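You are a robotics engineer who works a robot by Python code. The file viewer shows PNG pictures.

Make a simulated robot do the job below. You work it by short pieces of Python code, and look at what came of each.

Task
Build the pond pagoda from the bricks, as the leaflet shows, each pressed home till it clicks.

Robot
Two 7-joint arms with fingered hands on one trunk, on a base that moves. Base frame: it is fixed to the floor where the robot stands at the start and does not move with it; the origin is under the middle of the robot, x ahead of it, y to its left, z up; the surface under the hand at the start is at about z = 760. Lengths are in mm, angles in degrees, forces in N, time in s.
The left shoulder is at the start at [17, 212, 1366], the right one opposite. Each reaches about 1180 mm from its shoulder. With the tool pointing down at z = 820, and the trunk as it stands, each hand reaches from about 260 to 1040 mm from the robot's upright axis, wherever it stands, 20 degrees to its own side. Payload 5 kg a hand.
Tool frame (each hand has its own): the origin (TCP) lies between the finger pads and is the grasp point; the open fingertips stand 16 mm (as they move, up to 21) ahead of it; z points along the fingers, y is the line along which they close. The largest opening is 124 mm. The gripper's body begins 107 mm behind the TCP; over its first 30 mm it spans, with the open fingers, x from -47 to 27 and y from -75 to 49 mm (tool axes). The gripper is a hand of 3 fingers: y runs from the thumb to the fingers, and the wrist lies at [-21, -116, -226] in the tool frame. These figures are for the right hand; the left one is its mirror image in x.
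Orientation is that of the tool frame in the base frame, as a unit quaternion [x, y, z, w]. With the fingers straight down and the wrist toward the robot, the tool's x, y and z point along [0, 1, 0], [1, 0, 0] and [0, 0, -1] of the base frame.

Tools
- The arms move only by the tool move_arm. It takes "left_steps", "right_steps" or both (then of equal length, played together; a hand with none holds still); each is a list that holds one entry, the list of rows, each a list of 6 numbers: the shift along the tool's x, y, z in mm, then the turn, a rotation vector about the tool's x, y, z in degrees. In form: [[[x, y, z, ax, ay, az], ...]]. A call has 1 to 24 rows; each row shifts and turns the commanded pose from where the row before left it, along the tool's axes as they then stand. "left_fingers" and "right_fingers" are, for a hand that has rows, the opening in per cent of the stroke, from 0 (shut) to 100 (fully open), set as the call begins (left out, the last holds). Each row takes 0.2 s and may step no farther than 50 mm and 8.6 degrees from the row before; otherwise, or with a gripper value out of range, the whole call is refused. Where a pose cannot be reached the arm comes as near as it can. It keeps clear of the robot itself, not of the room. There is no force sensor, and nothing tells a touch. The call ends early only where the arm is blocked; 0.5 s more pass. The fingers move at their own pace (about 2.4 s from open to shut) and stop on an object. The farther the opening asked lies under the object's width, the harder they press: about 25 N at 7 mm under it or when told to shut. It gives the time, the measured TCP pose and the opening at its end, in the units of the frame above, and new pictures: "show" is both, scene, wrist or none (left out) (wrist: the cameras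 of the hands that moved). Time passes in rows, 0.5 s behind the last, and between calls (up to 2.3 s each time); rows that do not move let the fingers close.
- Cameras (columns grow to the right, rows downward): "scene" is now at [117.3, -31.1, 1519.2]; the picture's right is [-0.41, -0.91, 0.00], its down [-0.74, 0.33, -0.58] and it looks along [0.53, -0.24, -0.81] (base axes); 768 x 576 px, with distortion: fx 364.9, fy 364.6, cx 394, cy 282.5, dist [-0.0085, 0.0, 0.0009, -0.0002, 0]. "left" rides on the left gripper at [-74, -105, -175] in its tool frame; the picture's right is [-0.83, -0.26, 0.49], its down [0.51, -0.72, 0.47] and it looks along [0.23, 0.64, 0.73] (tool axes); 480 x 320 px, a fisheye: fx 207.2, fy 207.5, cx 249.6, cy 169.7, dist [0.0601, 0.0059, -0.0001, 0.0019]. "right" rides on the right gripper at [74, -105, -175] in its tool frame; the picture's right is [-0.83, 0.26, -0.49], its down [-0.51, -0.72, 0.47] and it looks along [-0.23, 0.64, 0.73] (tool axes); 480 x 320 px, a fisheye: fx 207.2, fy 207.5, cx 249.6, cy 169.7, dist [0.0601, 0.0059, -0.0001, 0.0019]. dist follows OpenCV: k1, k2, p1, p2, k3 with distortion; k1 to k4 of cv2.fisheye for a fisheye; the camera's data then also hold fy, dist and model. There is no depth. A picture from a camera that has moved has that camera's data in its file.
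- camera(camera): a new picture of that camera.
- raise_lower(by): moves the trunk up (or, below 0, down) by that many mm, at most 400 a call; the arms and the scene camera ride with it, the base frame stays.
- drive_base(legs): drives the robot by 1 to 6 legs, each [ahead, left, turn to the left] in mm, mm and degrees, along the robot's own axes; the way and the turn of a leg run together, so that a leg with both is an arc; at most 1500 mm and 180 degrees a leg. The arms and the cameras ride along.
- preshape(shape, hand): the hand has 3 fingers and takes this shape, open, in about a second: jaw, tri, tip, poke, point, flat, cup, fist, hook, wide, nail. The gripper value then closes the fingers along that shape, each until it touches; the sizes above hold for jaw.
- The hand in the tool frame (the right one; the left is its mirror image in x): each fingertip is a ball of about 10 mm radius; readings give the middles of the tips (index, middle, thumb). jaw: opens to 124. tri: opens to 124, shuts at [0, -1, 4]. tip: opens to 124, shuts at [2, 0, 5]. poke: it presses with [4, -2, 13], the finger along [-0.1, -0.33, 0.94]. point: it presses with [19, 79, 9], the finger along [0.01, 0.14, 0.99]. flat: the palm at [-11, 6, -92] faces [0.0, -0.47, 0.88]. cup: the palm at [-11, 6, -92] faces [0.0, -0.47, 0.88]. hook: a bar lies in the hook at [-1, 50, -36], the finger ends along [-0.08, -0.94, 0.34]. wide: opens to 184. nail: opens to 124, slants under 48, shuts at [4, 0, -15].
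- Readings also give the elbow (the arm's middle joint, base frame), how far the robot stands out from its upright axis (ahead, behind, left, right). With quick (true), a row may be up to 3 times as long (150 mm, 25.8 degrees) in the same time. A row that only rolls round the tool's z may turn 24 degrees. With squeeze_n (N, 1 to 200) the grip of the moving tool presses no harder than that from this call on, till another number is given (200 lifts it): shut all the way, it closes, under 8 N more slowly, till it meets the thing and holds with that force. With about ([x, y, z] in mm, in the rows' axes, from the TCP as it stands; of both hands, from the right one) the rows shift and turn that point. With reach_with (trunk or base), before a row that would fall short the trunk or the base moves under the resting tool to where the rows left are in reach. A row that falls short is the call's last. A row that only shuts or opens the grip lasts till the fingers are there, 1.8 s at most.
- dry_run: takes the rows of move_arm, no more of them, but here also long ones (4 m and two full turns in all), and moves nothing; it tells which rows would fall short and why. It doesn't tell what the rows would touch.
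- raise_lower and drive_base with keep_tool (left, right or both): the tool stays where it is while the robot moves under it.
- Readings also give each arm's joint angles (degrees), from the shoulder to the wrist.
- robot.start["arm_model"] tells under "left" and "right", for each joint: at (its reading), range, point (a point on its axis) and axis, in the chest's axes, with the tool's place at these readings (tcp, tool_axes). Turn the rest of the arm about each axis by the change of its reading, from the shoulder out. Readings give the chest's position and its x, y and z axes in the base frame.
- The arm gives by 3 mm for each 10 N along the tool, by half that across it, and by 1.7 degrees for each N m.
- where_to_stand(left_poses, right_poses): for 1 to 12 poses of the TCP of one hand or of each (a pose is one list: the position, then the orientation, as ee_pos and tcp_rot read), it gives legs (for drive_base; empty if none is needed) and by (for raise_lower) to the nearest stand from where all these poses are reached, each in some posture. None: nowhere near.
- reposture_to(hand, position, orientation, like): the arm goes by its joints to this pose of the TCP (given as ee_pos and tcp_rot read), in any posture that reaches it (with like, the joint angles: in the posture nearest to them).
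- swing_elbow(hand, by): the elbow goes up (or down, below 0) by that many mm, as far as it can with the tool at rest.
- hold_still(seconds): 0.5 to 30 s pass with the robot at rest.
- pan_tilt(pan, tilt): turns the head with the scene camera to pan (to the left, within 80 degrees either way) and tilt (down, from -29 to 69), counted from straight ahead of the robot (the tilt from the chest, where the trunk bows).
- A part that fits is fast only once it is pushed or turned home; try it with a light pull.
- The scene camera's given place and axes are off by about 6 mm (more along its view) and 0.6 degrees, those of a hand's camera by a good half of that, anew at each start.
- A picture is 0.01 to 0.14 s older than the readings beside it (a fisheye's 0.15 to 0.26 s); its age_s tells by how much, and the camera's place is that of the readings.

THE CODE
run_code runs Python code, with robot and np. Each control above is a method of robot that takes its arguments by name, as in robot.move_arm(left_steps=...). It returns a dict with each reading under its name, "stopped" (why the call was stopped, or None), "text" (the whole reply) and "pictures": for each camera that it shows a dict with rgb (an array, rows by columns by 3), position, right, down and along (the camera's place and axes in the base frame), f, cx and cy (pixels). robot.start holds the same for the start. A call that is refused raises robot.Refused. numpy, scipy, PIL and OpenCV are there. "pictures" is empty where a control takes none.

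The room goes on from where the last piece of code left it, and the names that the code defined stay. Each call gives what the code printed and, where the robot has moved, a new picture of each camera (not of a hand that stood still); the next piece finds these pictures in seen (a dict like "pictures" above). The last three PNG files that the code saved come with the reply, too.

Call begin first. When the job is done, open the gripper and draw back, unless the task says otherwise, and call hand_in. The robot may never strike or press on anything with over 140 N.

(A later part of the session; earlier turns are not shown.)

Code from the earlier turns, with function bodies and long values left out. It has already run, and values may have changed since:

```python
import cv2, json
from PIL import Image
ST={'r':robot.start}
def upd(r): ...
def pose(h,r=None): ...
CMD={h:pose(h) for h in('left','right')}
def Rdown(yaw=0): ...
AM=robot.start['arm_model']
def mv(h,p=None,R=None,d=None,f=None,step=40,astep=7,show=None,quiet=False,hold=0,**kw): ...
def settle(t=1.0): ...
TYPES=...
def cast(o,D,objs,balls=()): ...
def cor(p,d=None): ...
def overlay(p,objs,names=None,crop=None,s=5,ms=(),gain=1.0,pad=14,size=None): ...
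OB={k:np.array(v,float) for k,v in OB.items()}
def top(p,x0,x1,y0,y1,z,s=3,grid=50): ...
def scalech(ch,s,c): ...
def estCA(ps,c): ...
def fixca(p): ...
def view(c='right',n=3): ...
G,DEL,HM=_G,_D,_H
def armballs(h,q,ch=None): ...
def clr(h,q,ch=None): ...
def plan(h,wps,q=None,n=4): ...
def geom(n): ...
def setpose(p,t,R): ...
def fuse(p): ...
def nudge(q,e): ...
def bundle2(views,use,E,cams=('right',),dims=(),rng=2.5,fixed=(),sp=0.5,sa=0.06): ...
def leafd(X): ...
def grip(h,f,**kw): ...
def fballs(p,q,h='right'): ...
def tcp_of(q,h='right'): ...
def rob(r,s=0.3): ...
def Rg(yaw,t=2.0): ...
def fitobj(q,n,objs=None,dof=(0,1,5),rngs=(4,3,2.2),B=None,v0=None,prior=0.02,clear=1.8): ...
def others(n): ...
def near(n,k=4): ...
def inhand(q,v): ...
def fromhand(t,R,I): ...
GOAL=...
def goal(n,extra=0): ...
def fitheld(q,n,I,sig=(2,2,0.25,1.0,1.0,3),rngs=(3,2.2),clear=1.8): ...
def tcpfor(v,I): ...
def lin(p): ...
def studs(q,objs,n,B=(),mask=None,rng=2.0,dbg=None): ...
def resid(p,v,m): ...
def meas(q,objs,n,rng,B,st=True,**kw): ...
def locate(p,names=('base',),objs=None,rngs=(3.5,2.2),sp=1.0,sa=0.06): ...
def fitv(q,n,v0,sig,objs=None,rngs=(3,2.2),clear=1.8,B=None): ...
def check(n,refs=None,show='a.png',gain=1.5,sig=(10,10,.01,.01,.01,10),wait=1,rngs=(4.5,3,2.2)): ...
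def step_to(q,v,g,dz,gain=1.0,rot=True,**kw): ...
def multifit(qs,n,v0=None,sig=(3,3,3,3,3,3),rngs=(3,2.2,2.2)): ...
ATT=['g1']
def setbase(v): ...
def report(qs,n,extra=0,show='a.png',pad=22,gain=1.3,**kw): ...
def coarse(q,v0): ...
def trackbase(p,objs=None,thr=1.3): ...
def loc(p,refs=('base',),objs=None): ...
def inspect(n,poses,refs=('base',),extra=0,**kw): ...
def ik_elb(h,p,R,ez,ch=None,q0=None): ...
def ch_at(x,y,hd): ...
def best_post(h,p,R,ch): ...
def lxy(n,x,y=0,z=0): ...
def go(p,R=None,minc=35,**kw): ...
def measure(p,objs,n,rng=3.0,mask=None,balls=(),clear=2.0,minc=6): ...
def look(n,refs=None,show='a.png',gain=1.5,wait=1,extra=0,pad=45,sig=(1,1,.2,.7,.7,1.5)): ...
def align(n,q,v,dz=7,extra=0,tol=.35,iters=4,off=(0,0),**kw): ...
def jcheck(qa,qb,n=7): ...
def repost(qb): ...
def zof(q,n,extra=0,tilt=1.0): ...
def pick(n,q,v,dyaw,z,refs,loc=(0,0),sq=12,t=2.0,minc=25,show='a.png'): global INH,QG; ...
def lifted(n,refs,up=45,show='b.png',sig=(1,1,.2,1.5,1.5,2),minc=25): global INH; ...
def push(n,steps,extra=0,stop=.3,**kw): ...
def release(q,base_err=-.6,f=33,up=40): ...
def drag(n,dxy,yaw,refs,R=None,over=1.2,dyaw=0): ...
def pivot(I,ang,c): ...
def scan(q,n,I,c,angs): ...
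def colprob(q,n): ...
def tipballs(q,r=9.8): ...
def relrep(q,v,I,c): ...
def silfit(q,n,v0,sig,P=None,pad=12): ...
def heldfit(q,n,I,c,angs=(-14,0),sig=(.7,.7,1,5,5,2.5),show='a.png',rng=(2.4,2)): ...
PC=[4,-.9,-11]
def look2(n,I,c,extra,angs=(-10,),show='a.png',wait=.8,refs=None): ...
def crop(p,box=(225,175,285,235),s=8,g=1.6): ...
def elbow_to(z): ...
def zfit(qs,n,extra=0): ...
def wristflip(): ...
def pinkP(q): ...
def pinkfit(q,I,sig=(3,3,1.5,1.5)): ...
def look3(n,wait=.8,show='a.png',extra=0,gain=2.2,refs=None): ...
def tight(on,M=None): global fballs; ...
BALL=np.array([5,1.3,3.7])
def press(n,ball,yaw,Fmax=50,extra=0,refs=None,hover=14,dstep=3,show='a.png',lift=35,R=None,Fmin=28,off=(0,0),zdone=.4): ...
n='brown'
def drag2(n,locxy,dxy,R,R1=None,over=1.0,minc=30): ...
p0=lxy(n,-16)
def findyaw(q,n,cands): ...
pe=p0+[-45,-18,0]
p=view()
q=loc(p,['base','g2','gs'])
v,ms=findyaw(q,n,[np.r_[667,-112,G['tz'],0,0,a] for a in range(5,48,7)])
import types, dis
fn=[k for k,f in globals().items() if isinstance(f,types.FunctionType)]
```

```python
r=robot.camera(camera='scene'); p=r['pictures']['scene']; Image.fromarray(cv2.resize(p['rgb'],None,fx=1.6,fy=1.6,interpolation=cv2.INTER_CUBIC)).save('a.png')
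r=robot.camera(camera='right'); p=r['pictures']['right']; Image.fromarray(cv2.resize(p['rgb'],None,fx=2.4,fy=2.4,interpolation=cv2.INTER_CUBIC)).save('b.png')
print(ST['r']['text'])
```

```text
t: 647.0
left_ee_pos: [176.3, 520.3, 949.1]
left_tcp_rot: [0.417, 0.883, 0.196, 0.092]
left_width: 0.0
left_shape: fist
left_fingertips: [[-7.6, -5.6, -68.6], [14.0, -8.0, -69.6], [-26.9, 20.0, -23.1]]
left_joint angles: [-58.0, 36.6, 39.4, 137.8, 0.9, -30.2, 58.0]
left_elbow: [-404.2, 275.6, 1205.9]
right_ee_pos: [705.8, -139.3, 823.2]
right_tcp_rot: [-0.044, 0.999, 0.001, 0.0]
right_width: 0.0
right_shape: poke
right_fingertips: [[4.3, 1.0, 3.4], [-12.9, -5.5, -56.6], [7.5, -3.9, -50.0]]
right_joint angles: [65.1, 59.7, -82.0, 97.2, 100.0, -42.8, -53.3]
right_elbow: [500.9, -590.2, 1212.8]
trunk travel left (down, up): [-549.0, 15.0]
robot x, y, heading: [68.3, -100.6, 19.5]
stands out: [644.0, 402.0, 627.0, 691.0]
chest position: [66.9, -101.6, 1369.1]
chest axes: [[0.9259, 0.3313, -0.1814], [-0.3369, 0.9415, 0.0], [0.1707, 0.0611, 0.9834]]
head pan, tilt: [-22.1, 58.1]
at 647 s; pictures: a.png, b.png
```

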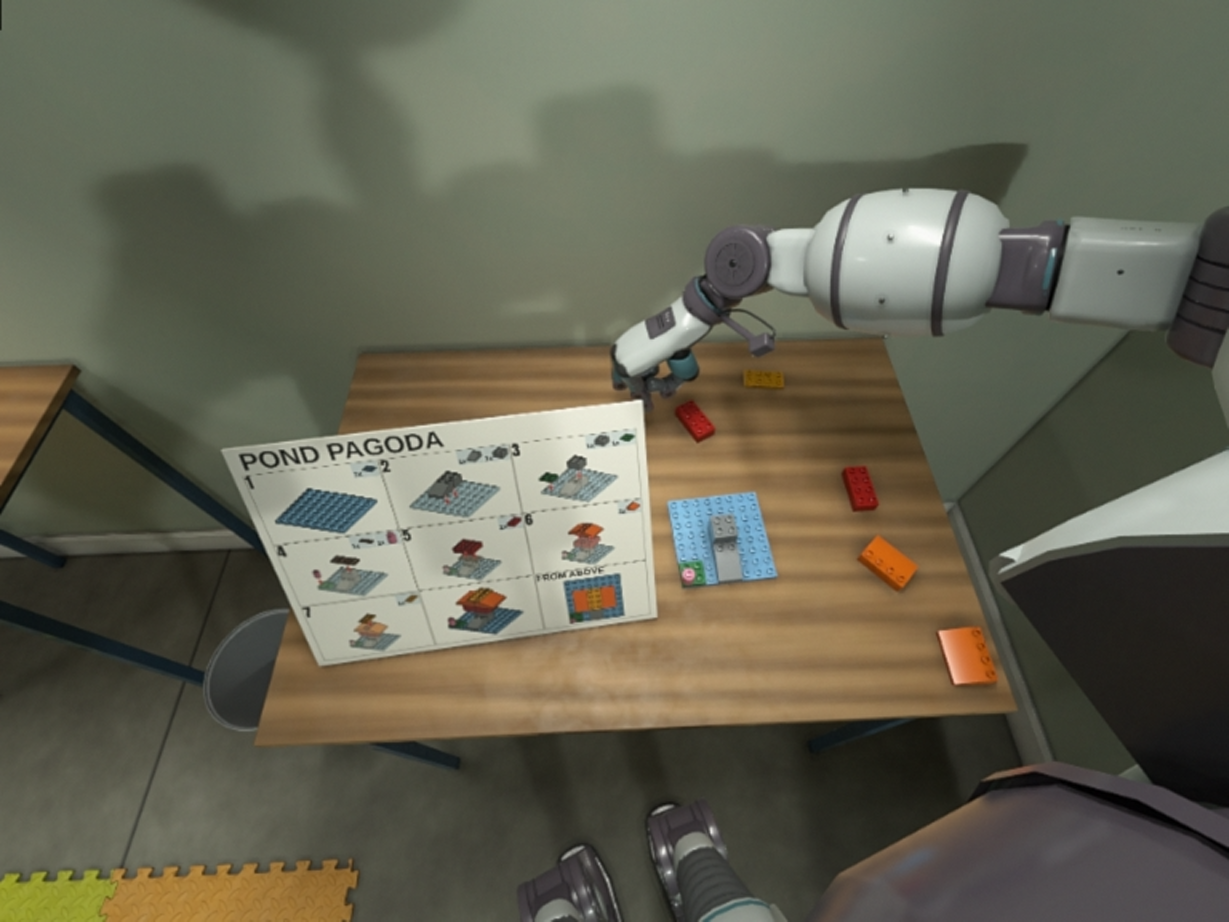

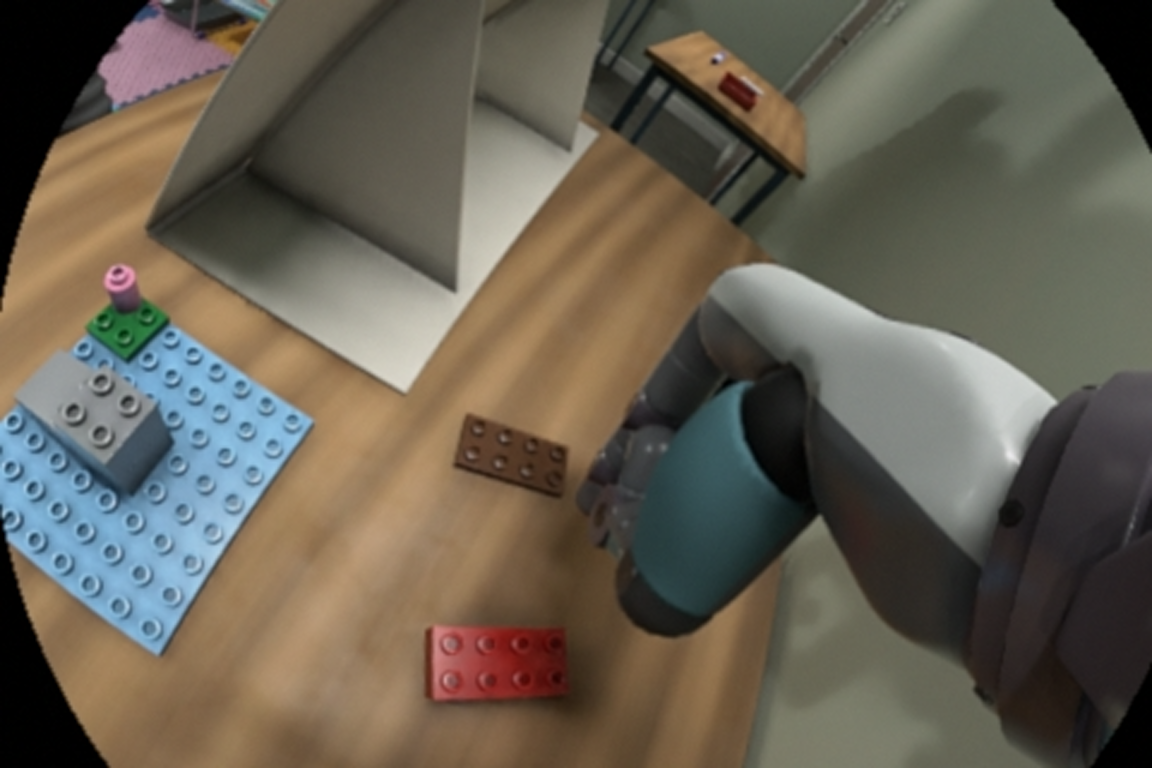

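```python
n='brown'; PN=np.array([3.3,-.5,-15.5])
R=Rg(OB[n][5]+90)
tg=np.r_[OB[n][:2],0]-R.apply(PN)*[1,1,0]
plan('right',[(np.r_[tg[:2],850],R),(np.r_[tg[:2],790],R),(np.r_[tg[:2],754],R)])
go([700,-137,850],Rg(100),step=15,minc=30)
r=upd(robot.preshape(shape='nail',hand='right')); r=grip('right',35); r=settle(.5); print(r['right_width'],r['right_fingertips'])
```

```text
[ 669.62 -106.7   850.  ] q [ 66.  58. -81. 100. 104. -50. -63.] e 0.0 elb [ 512. -577. 1210.] end (58, 'fing', 'wall', 108, 'table', 253) worst (58, 'fing')
[ 669.62 -106.7   790.  ] q [ 63.  55. -82.  95. 104. -47. -68.] e 0.0 elb [ 511. -562. 1183.] end (51, 'fing', 'wall', 108, 'table', 193) worst (51, 'fing')
[ 669.62 -106.7   754.  ] q [ 60.  53. -82.  91. 105. -45. -71.] e 0.0 elb [ 509. -551. 1166.] end (48, 'fing', 'wall', 108, 'table', 157) worst (48, 'fing')
right at [ 699.1 -136.3  850.1] err [-0.9  0.7  0.1] aerr [-0.16  0.04 -0.13] w 0.0 j [65.2, 60.6, -79.9, 98.4, 104.2, -46.3, -59.2]
    (102, 'fing', 'wall', 96, 'table', 252) [500.2, -594.9, 1215.4]
43.2 [[3.7, 32.1, -13.5], [-13.0, -4.2, -56.0], [3.3, -32.0, -15.6]]
at 651 s; pictures: scene, right
```

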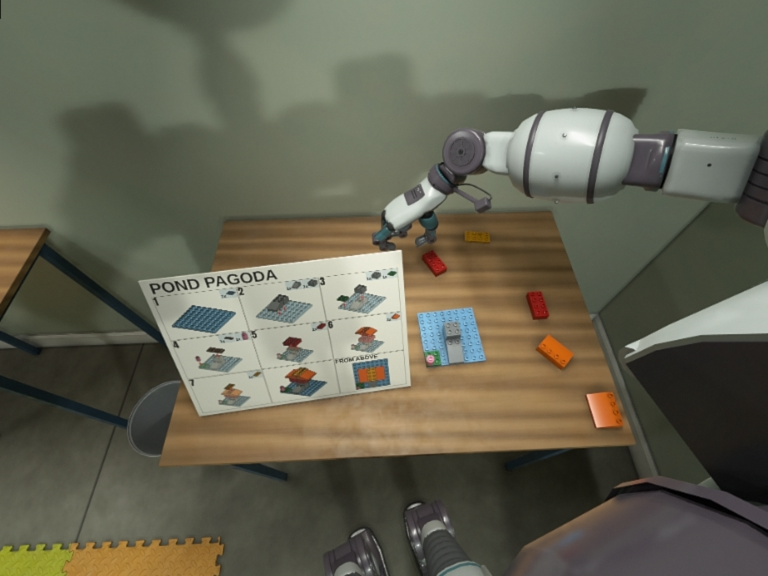

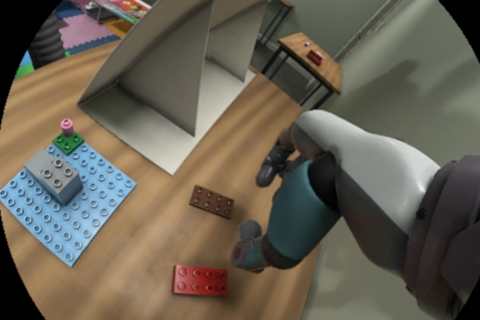

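```python
go(np.r_[tg[:2],830],R,step=12,minc=30,quiet=True)
go(np.r_[tg[:2],785],R,step=10,minc=30,quiet=True)
q,v,k=check(n,refs=['base','r1','g2','green'])
```

```text
(55, 'fing', 'wall', 109, 'table', 233) [513.0, -573.9, 1202.0]
    (50, 'fing', 'wall', 109, 'table', 189) [507.2, -560.8, 1179.8]
tcp [ 668.22 -106.49  785.62] -cmd [-1.4   0.22  0.62] e [ 0.41 -0.59 -0.11] [('base', 85, 0.03), ('baseS', 29, 0.14), ('r1', 48, 0.12), ('g2', 31, 0.27), ('g2S', 4, 0.19), ('green', 25, 0.06), ('greenS', 3, 0.17)] 
   brown [ 667.13 -108.94  761.51    0.     -0.     17.89] moved [ 0.31 -0.2   0.    0.    0.   -0.74] [('E', 38, 0.04), ('S', 3, 0.36)]
at 655 s; pictures: scene, right, a.png
```

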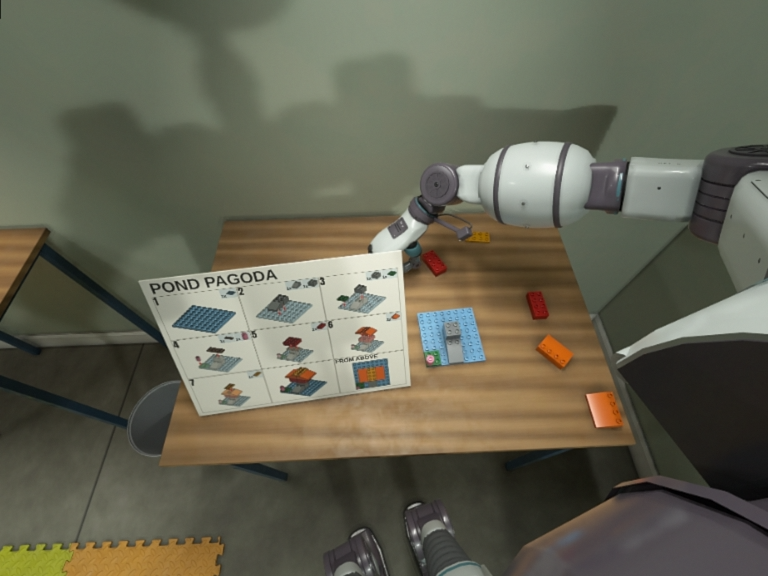

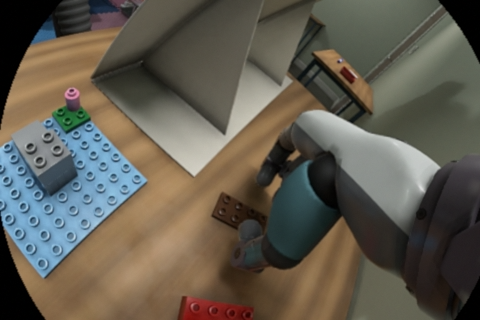

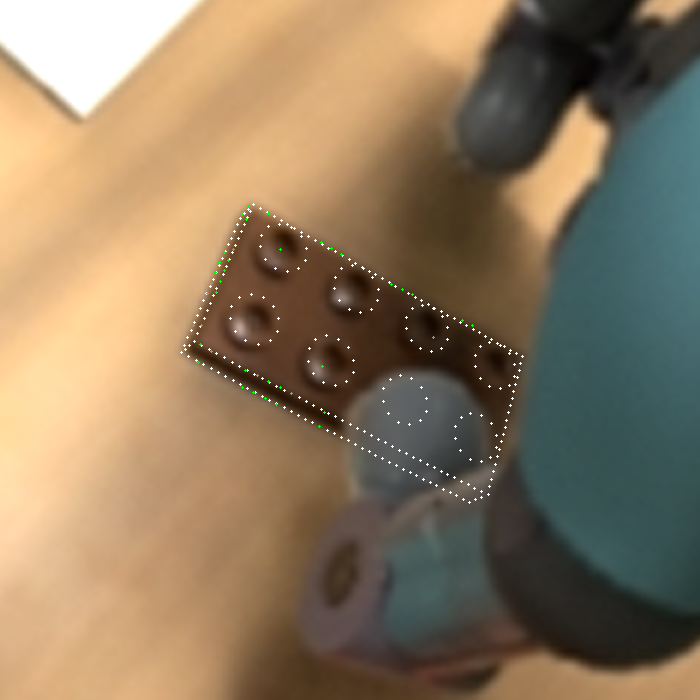

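```python
OB[n]=v; R=Rg(OB[n][5]+90); tg=np.r_[OB[n][:2],0]-R.apply(PN)*[1,1,0]; err=tcp_of(q)[0]-CMD['right'][0]
go(np.r_[tg[:2],759]-err,R,step=6,minc=30,quiet=True)
RF=['base','r1','g2','green']
q,v,k=check(n,refs=RF,rngs=(3,2.2)); t=tcp_of(q)[0]; print('aim',t-np.r_[tg[:2],759]); err=t-CMD['right'][0]
```

```text
(50, 'fing', 'wall', 108, 'table', 161) [509.4, -553.4, 1167.9]
tcp [ 670.07 -107.3   758.73] -cmd [-1.28 -0.14  0.35] e [0.17 0.61 0.17] [('base', 94, 0.04), ('baseS', 27, 0.16), ('r1', 54, 0.07), ('g2', 35, 0.3), ('g2S', 3, 0.23), ('green', 29, 0.14), ('greenS', 3, 0.16)] 
   brown [ 667.12 -108.9   761.51    0.     -0.     18.22] moved [-0.01  0.05 -0.   -0.   -0.    0.33] [('E', 43, 0.04), ('S', 4, 0.12)]
aim [ 0.12 -0.36 -0.27]
at 658 s; pictures: scene, right, a.png
```

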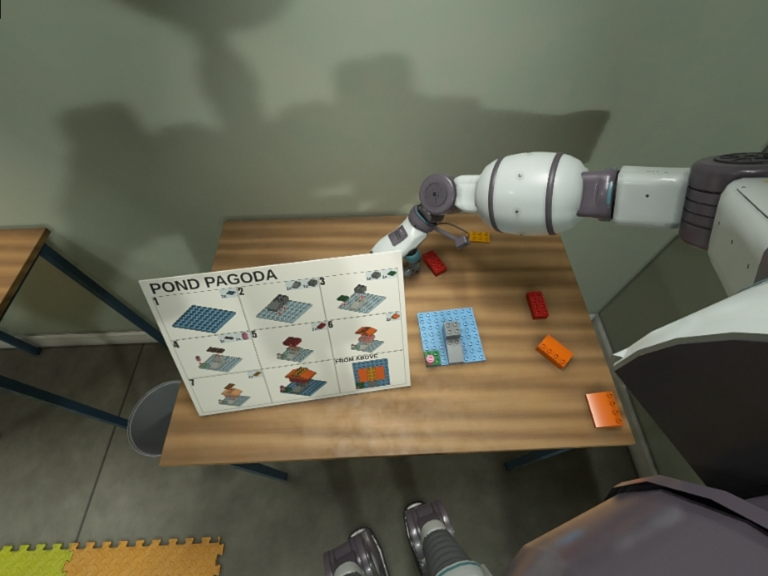

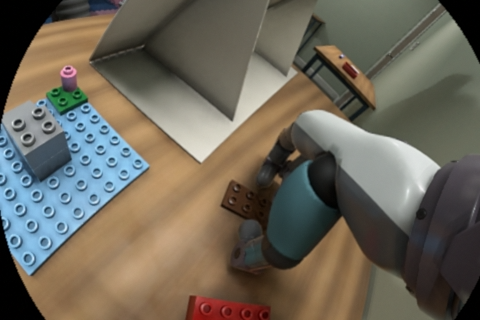

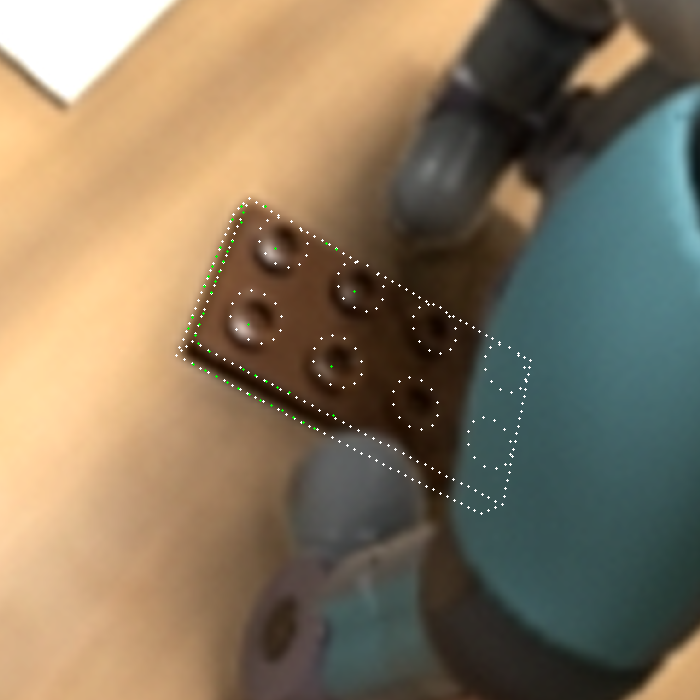

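```python
OB[n]=v
mv('right',np.r_[tg[:2],754.4]-err,step=3,quiet=True); settle(.6); q=locate(view(),RF); print('tcp',tcp_of(q)[0],'load',(tcp_of(q)[0]-CMD['right'][0]-err))
r=grip('right',0,squeeze_n=5); r=settle(1.5); print(r['right_width'],r['right_fingertips'])
q,v,k=check(n,refs=RF,sig=(3,3,1,2,2,3),wait=0,rngs=(3,2.2)); I=inhand(q,v); print(I[0],np.degrees((I[1]).as_rotvec()))
```

```text
tcp [ 669.53 -107.21  755.36] load [-0.42 -0.27  0.96]
25.2 [[4.9, 21.6, -14.2], [-12.8, -5.1, -67.9], [3.0, -25.2, -17.4]]
tcp [ 669.69 -107.42  755.26] -cmd [-1.53 -0.62  1.21] e [ 0.51 -1.12  0.44] [('base', 95, 0.03), ('baseS', 26, 0.18), ('r1', 55, 0.12), ('g2', 36, 0.29), ('g2S', 2, 0.24), ('green', 29, 0.11), ('greenS', 3, 0.2)] 
   brown [ 667.16 -109.11  761.5     0.35   -0.34   18.56] moved [ 0.04 -0.22 -0.02  0.35 -0.34  0.34] [('E', 43, 0.03)]
[ 2.93 -0.61 -6.26] [  0.96 179.62   2.54]
at 661 s; pictures: scene, right, a.png
```

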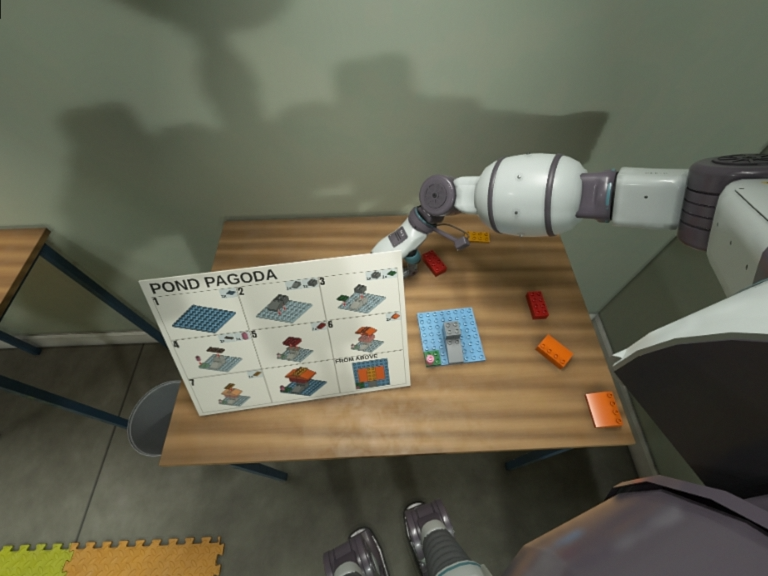

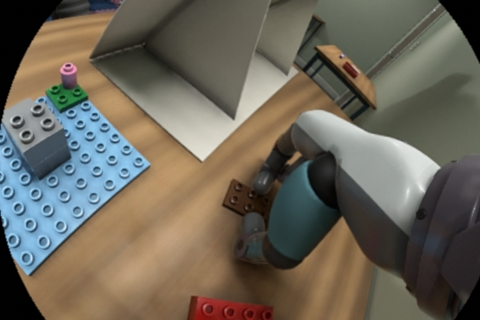

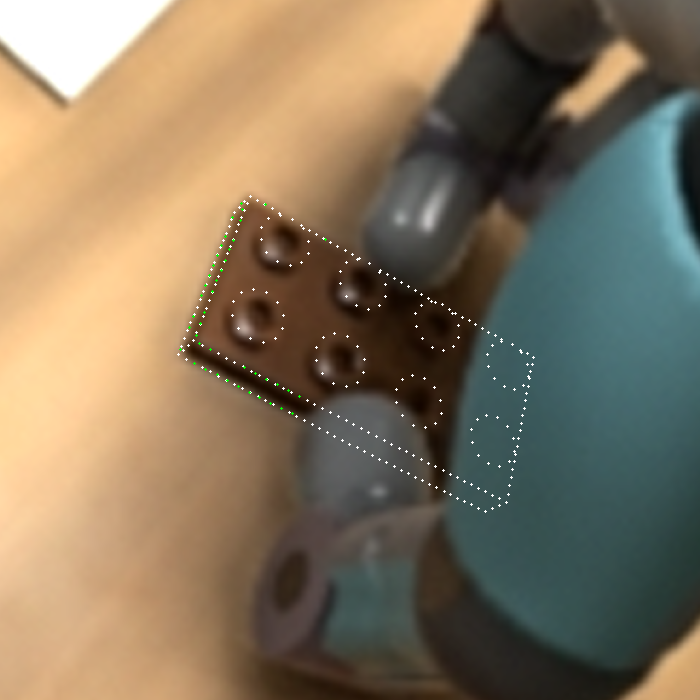

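```python
I0=I
mv('right',d=[0,0,4],step=2,quiet=True); mv('right',d=[0,0,10],step=5,quiet=True); settle(1)
p=view(); tt,RR=tcp_of(cor(fuse(p))); q=locate(p,RF,{**OB,n:fromhand(tt,RR,I0)}); print(p['r']['right_width'],p['r']['right_fingertips'])
Il=(np.array([I0[0][0],I0[0][1],-4.3]),I0[1])
v=heldfit(q,n,Il,PC,angs=(-20,-10,0,10,20)); print(v)
Image.fromarray(crop(p,(205,150,305,250),s=8,g=1.8)).save('b.png')
```

```text
24.4 [[4.9, 21.6, -14.2], [-12.6, -4.1, -68.9], [2.8, -24.5, -16.0]]
   -20 score 7.9 [('E', 18, 0.16), ('S', 3, 0.55)] (array([  6.91, -16.92,   2.92]), array([0.12, 0.37, 0.52]))
   -10 score 18.5 [('E', 43, 0.04), ('S', 4, 0.44)] (array([-0.71, -6.36,  0.27]), array([ 0.63,  0.16, -0.23]))
   0 score 17.1 [('E', 45, 0.02), ('S', 2, 0.38)] (array([-1.13, -2.4 , -0.93]), array([ 0.01,  0.05, -0.25]))
   10 score 6.9 [('E', 17, 0.12), ('S', 2, 0.12)] (array([-4.05,  5.49, -0.71]), array([ 0.43,  0.07, -1.39]))
   20 score 11.9 [('E', 23, 0.26), ('S', 2, 0.06)] (array([-0.35, 12.51, -0.76]), array([ 1.11,  0.87, -1.61]))
[ 667.29 -108.3   772.73    1.06   -6.69   17.98]
at 664 s; pictures: scene, right, a.png, b.png
```

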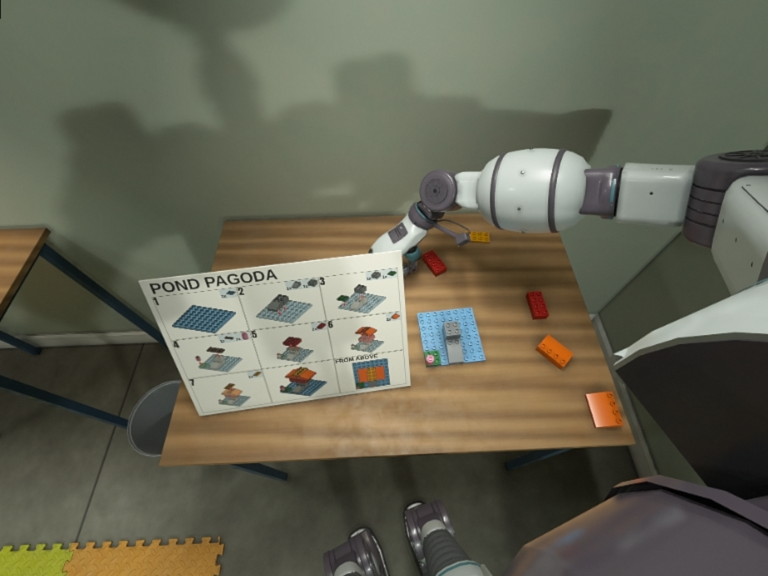

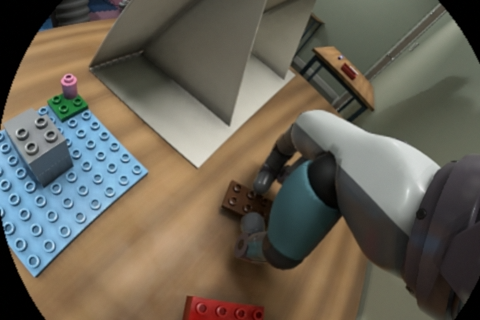

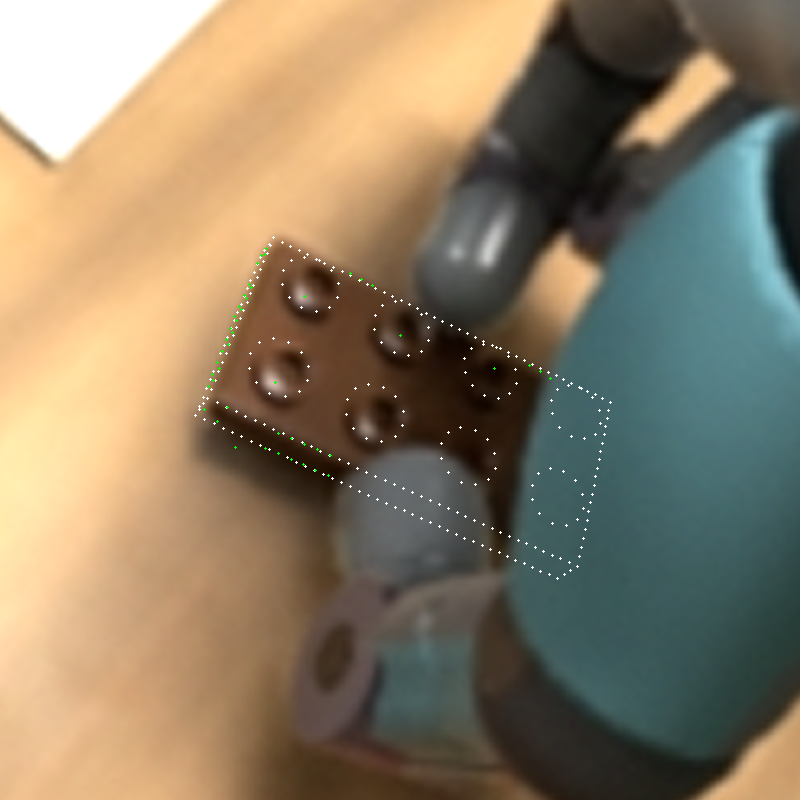

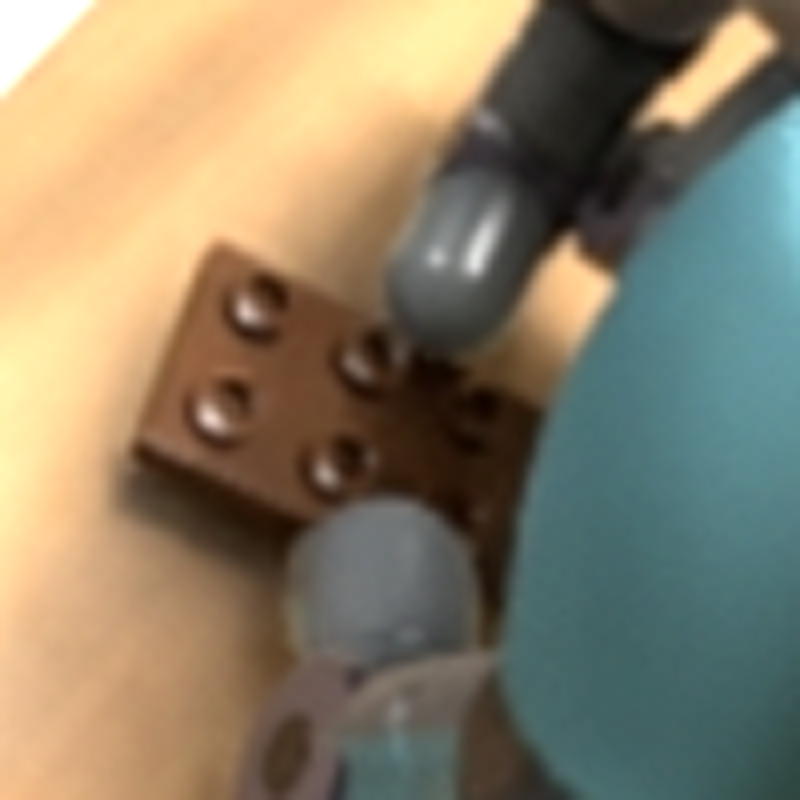

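```python
mv('right',d=[0,0,65],step=8,quiet=True)
print(AM['right']['range'])
ex=0 if abs((tcpfor(goal(n,0),Il)[1].apply([0,1,0]))[0]-1)<.1 else 180
tg,Rt=tcpfor(goal(n,ex),Il); print(ex,tg,Rt.as_matrix())
plan('right',[([650,-220,840],Rg(75)),([590,-270,840],Rg(35)),(tg+[0,0,35],Rt),(tg,Rt)])
for ez in(1000,1050,1100,1150,1200):
    q_,e,pts=ik_elb('right',tg+[0,0,30],Rt,ez); print(ez,q_.round(),round(e,1),pts[3].round(),clr('right',q_))
```

```text
[[-66.0, 170.0], [-23.0, 147.0], [-147.0, 147.0], [2.0, 144.0], [-164.0, 164.0], [-115.0, 115.0], [-172.0, 172.0]]
180 [ 514.09 -231.18  802.01] [[-0.06  1.    0.03]
 [ 1.    0.06  0.01]
 [ 0.01  0.03 -1.  ]]
[ 650. -220.  840.] q [ 59.  75. -83. 112.  83. -27. -25.] e 0.0 elb [ 427. -678. 1263.] end (117, 'hand', 'wall', 194, 'table', 243) worst (68, 'fing')
[ 590. -270.  840.] q [ 36.  82. -70. 129.  14. -38.  66.] e 0.0 elb [ 367. -718. 1282.] end (130, 'hand', 'wall', 207, 'table', 243) worst (117, 'hand')
[ 514.09 -231.18  837.01] q [ 28.  71. -69. 139.  -1. -77.  96.] e 0.0 elb [ 373. -685. 1189.] end (80, 'hand', 'wall', 240, 'table', 241) worst (80, 'hand')
[ 514.09 -231.18  802.01] q [ 27.  69. -70. 135.  -4. -75.  97.] e 0.0 elb [ 369. -679. 1172.] end (78, 'thumb', 'wall', 246, 'table', 206) worst (78, 'thumb')
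1000 [-16.  36. -10. 139.  -3. -75.  50.] 0.0 [ 115. -602. 1000.] (80, 'hand', 'wall', 287, 'table', 192)
1050 [-12.  48. -19. 139.  -2. -76.  64.] 0.0 [ 188. -654. 1050.] (80, 'hand', 'wall', 271, 'table', 213)
1100 [ -4.  58. -31. 139.  -2. -76.  77.] 0.0 [ 258. -681. 1100.] (80, 'hand', 'wall', 244, 'table', 231)
1150 [ 11.  66. -49. 139.  -1. -77.  88.] 0.0 [ 325. -689. 1150.] (80, 'hand', 'wall', 236, 'table', 236)
1200 [ 36.  71. -78. 139.  -1. -77.  99.] 0.0 [ 390. -680. 1200.] (80, 'hand', 'wall', 245, 'table', 236)
at 666 s; pictures: scene, right
```

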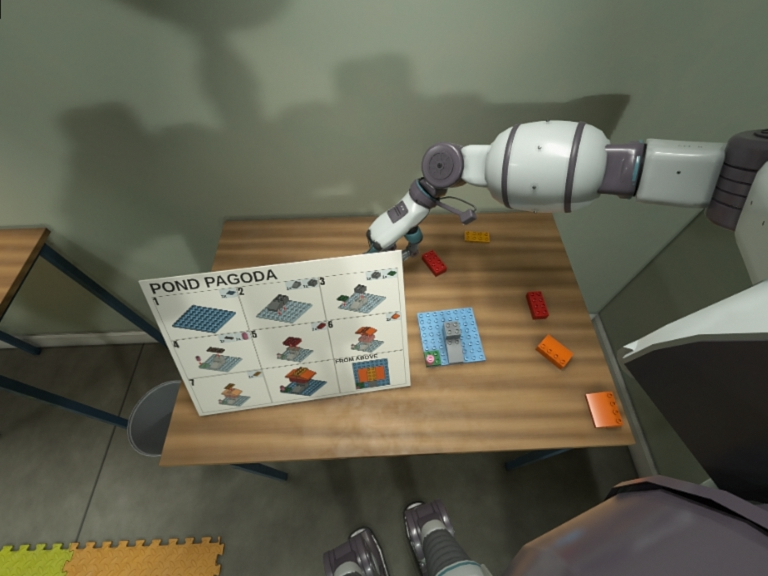

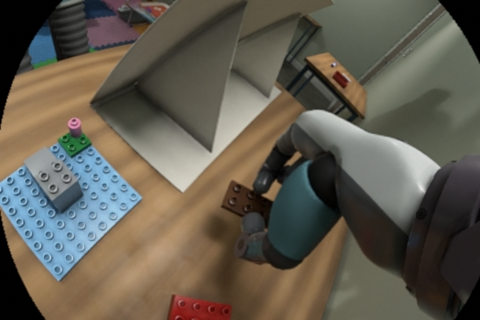

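```python
go([660,-230,835],Rg(95),step=15,astep=4,minc=30)
for P_,y_ in(([660,-230,835],95),([620,-260,835],65),([580,-260,835],35)):
  for ez in(1030,1100,1180):
    q_,e,pts=ik_elb('right',np.array(P_,float),Rg(y_),ez); print(y_,ez,q_.round(),round(e,1),pts[3].round(),clr('right',q_))
```

```text
right at [ 657.9 -227.6  832.9] err [-2.1  2.4 -2.1] aerr [0.06 0.14 0.05] w 24.7 j [59.1, 71.2, -79.4, 104.3, 107.2, -40.3, -62.8]
    (127, 'hand', 'wall', 144, 'table', 237) [442.3, -661.2, 1247.9]
95 1030 [ 14.  46.  -9. 105.  79. -76. -60.] 0.0 [ 323. -595. 1030.] (127, 'hand', 'wall', 145, 'table', 190)
95 1100 [ 19.  57. -24. 105.  88. -64. -59.] 0.0 [ 358. -640. 1100.] (127, 'hand', 'wall', 145, 'table', 233)
95 1180 [ 34.  67. -47. 105.  97. -51. -60.] 0.0 [ 402. -663. 1180.] (127, 'hand', 'wall', 145, 'table', 238)
65 1030 [ -5.  45.   2. 118.  63. -62. -31.] 0.0 [ 222. -631. 1030.] (130, 'hand', 'wall', 216, 'table', 190)
65 1100 [ -4.  57.  -7. 118.  66. -51. -24.] 0.0 [ 263. -680. 1100.] (130, 'hand', 'wall', 216, 'table', 233)
65 1180 [  3.  69. -21. 118.  68. -38. -17.] 0.0 [ 315. -708. 1180.] (130, 'hand', 'wall', 216, 'table', 238)
35 1030 [-15.  42.   2. 130.  33. -59.  10.] 0.0 [ 156. -637. 1030.] (118, 'hand', 'wall', 231, 'table', 206)
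35 1100 [-14.  55.  -5. 130.  30. -51.  25.] 0.0 [ 212. -690. 1100.] (118, 'hand', 'wall', 231, 'table', 233)
35 1180 [ -8.  69. -19. 130.  23. -45.  43.] 0.0 [ 282. -719. 1180.] (118, 'hand', 'wall', 206, 'table', 238)
at 668 s; pictures: scene, right
```

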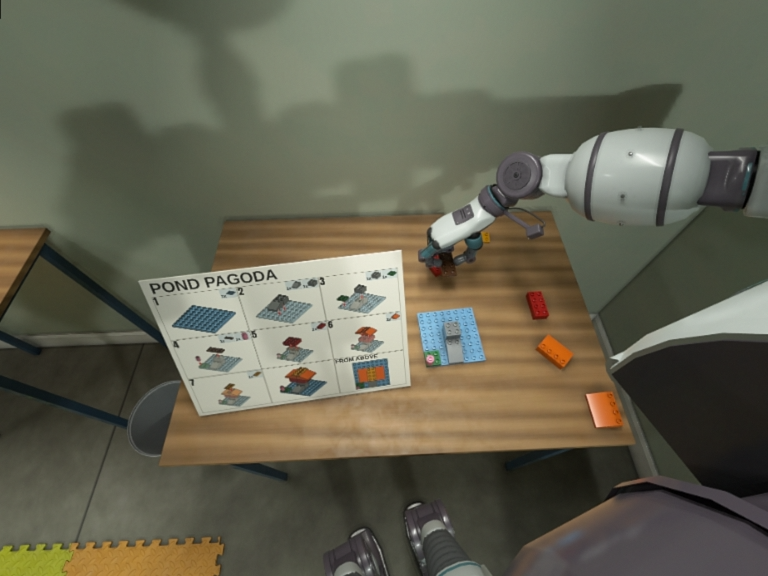

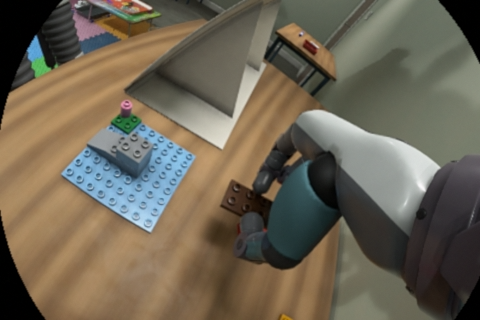

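```python
elbow_to(1080)
go([630,-255,835],Rg(65),step=15,astep=4,minc=30)
go([585,-255,835],Rg(35),step=15,astep=4,minc=30)
go(tg+[0,0,30],Rt,step=12,astep=4,minc=30)
q,vl,v=look2(n,Il,PC,ex,angs=(-10,-4,2))
```

```text
elbow [18.3, 55.5, -22.1, 104.3, 86.9, -65.1, -59.1] [354.9, -632.1, 1093.2] [-2.   2.2 -2.1]
right at [ 628.2 -253.4  835.5] err [-1.8  1.6  0.5] aerr [0.29 0.26 0.05] w 24.7 j [0.0, 60.3, -12.2, 116.6, 67.6, -47.3, -22.5]
    (130, 'hand', 'wall', 209, 'table', 236) [285.3, -686.2, 1119.8]
right at [ 581.2 -254.7  832.7] err [-3.8  0.3 -2.3] aerr [ 0.16 -0.07 -0.02] w 24.7 j [-13.6, 46.3, -0.9, 129.0, 31.7, -56.1, 14.9]
    (115, 'hand', 'wall', 229, 'table', 212) [177.6, -653.7, 1050.4]
right at [ 512.4 -230.9  830.9] err [-1.69  0.28 -1.11] aerr [-0.02  0.06 -0.07] w 25.2 j [-17.7, 23.6, -3.6, 138.8, -2.8, -74.9, 36.5]
    (79, 'hand', 'wall', 288, 'table', 171) [55.0, -532.3, 962.6]
   -10 score 9.2 [('E', 12, 0.09), ('S', 2, 0.57)] (array([-2.52, -8.97,  0.78]), array([0.68, 0.  , 0.  ]))
   -4 score 10.4 [('E', 16, 0.06), ('S', 1, 0.29)] (array([-2.08, -7.54,  0.22]), array([ 0.49,  0.03, -0.15]))
   2 score 7.7 [('E', 12, 0.02)] (array([-0.27, -3.6 , -2.29]), array([ 0.63,  0.24, -0.31]))
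tcp-cmd [-1.44  1.32 -1.07] e [ 0.63  0.25 -0.1 ] [('base', 38, 0.13), ('baseS', 19, 0.1), ('g1', 10, 0.12), ('gs', 25, 0.05), ('g2', 17, 0.13), ('green', 5, 0.43), ('greenS', 1, 0.08), ('pink', 2, 0.09), ('pinkS', 1, 0.29)] 
   LEVEL OFF [  -1.43    1.32   28.92 -359.89] ACTUAL [  -1.15    0.96   29.29    1.87   -7.63 -360.46] w 25.2
at 678 s; pictures: scene, right, a.png
```

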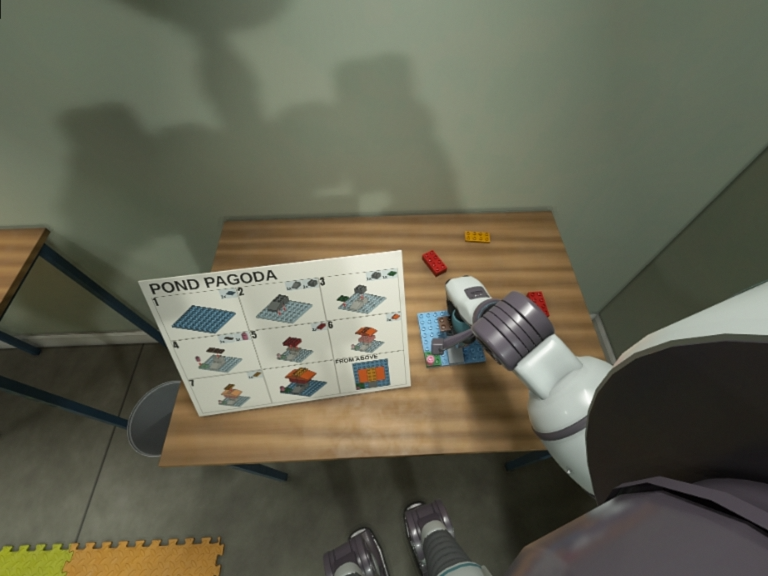

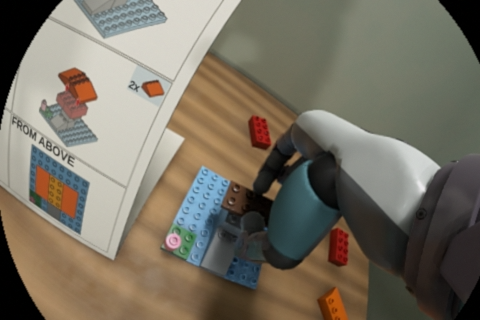

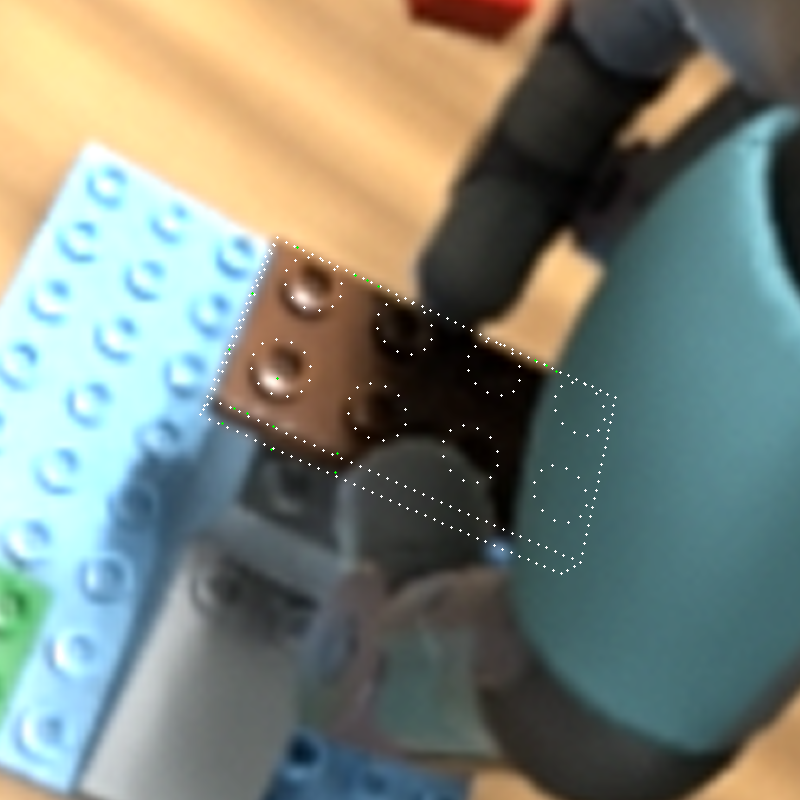

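```python
ex=-180; Il=(np.array([3.15,-.55,-4.4]),Il[1])
def levelv(q): t,R=tcp_of(q); return fromhand(t,R,Il)
def lookb(show='a.png',wait=.8):
    settle(wait); p=view(); tt,RR=tcp_of(cor(fuse(p))); objs={**OB,n:fromhand(tt,RR,pivot(Il,-6,PC))}
    trackbase(p,objs,thr=2.2); objs={**OB,n:objs[n]}
    q=locate(p,['base']+ATT,objs); t,R=tcp_of(q); v=heldfit(q,n,Il,PC,angs=(-7,-2),show=show); vl=fromhand(t,R,Il); g=goal(n,ex)
    print('tcp-cmd',t-CMD['right'][0],'e',q['e'][:3],q['stat'],'\n   LEVEL OFF',(vl-g),'ACTUAL',v-g,'w',p['r']['right_width'])
    return q,vl,v
step_to(q,levelv(q),goal(n,ex),8.5,rot=False)
q,vl,v=lookb()
```

```text
-7 score 10.1 [('E', 11, 0.09), ('S', 3, 0.24)] (array([  2.36, -10.65,   0.54]), array([0.27, 0.15, 0.37]))
   -2 score 4.0 [('E', 7, 0.09), ('S', 1, 0.1)] (array([-2.26, -2.63, -0.73]), array([-0.65, -0.6 , -0.12]))
tcp-cmd [-1.44  1.34 -1.12] e [ 0.57  0.6  -0.06] [('base', 50, 0.09), ('baseS', 17, 0.12), ('g1', 7, 0.03), ('gs', 26, 0.05), ('g2', 7, 0.03), ('green', 6, 0.43), ('greenS', 1, 0.04), ('pink', 3, 0.07), ('pinkS', 1, 0.2)] 
   LEVEL OFF [-0.01  0.01  8.45 -0.13 -0.03  0.11] ACTUAL [ -0.07  -0.93   8.34  -2.57 -10.65  -0.46] w 25.2
at 680 s; pictures: scene, right, a.png
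```

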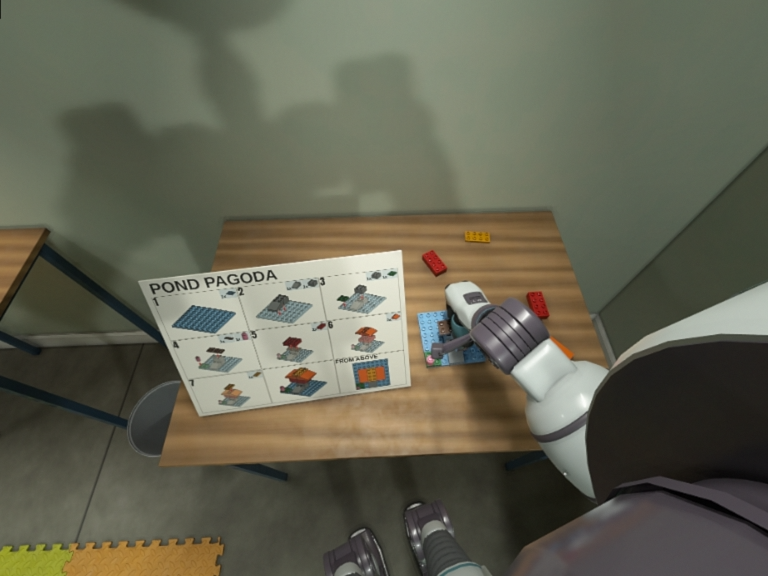

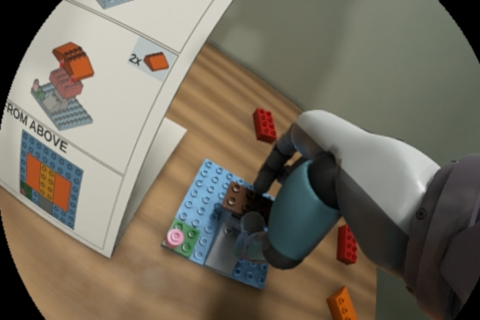

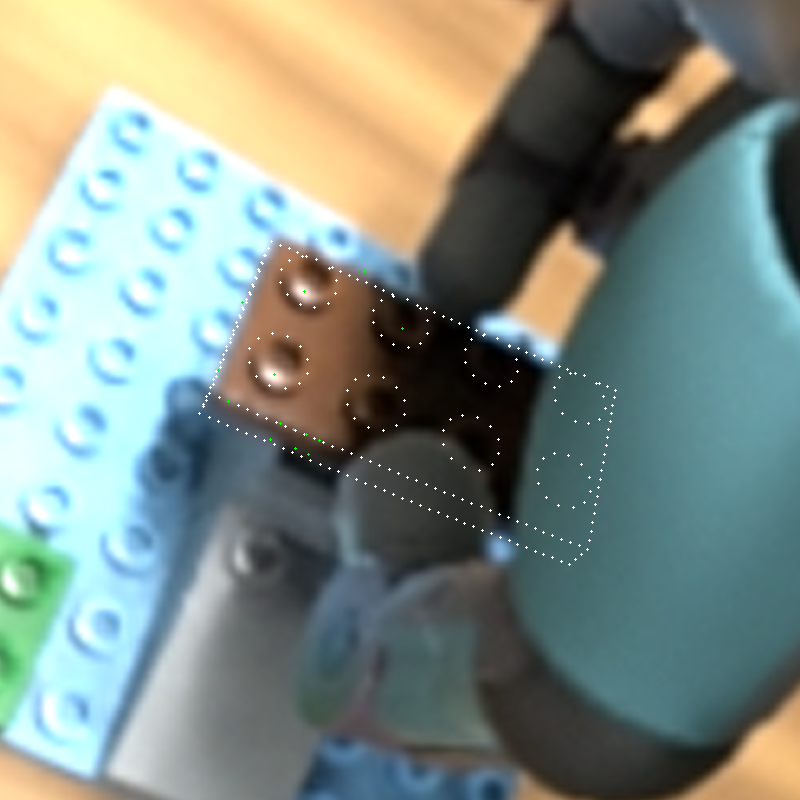

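```python
err0=tcp_of(q)[0]-CMD['right'][0]
mv('right',d=[0,0,-3.5],step=2,quiet=True); q,vl,v=lookb(show='b.png')
mv('right',d=[0,0,-2.5],step=2,quiet=True); q,vl,v=lookb()
```

```text
-7 score 12.5 [('E', 14, 0.03), ('S', 3, 0.05)] (array([ 1.99, -9.93,  0.13]), array([0.44, 0.24, 0.4 ]))
   -2 score 4.2 [('E', 6, 0.05)] (array([-0.84, -4.71, -1.2 ]), array([ 0.32,  0.04, -0.19]))
tcp-cmd [-1.45  1.35 -0.73] e [ 0.33  1.08 -0.19] [('base', 49, 0.11), ('baseS', 17, 0.11), ('g1', 7, 0.19), ('gs', 27, 0.06), ('g2', 10, 0.06), ('green', 6, 0.39), ('greenS', 1, 0.13), ('pink', 3, 0.11), ('pinkS', 1, 0.22)] 
   LEVEL OFF [-0.01  0.03  5.34 -0.2  -0.08  0.07] ACTUAL [ 0.05 -0.65  5.17 -2.29 -9.99 -0.11] w 25.2
   -7 score 12.2 [('E', 14, 0.05), ('S', 4, 0.29)] (array([-1.13, -8.82,  1.14]), array([ 0.62,  0.51, -0.56]))
   -2 score 8.9 [('E', 7, 0.08), ('S', 3, 0.12)] (array([-2.57, -3.67,  0.47]), array([ 0.36,  0.03, -0.29]))
tcp-cmd [-1.32  1.3  -0.6 ] e [0.64 1.07 0.03] [('base', 52, 0.11), ('baseS', 18, 0.11), ('g1', 5, 0.14), ('gs', 26, 0.08), ('g2', 6, 0.04), ('green', 6, 0.3), ('pink', 4, 0.09), ('pinkS', 1, 0.18)] 
   LEVEL OFF [ 0.11 -0.03  2.98 -0.17 -0.05  0.09] ACTUAL [ 0.73 -0.38  3.77  0.98 -8.84 -1.37] w 25.2
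at 683 s; pictures: scene, right, b.png, a.png
```

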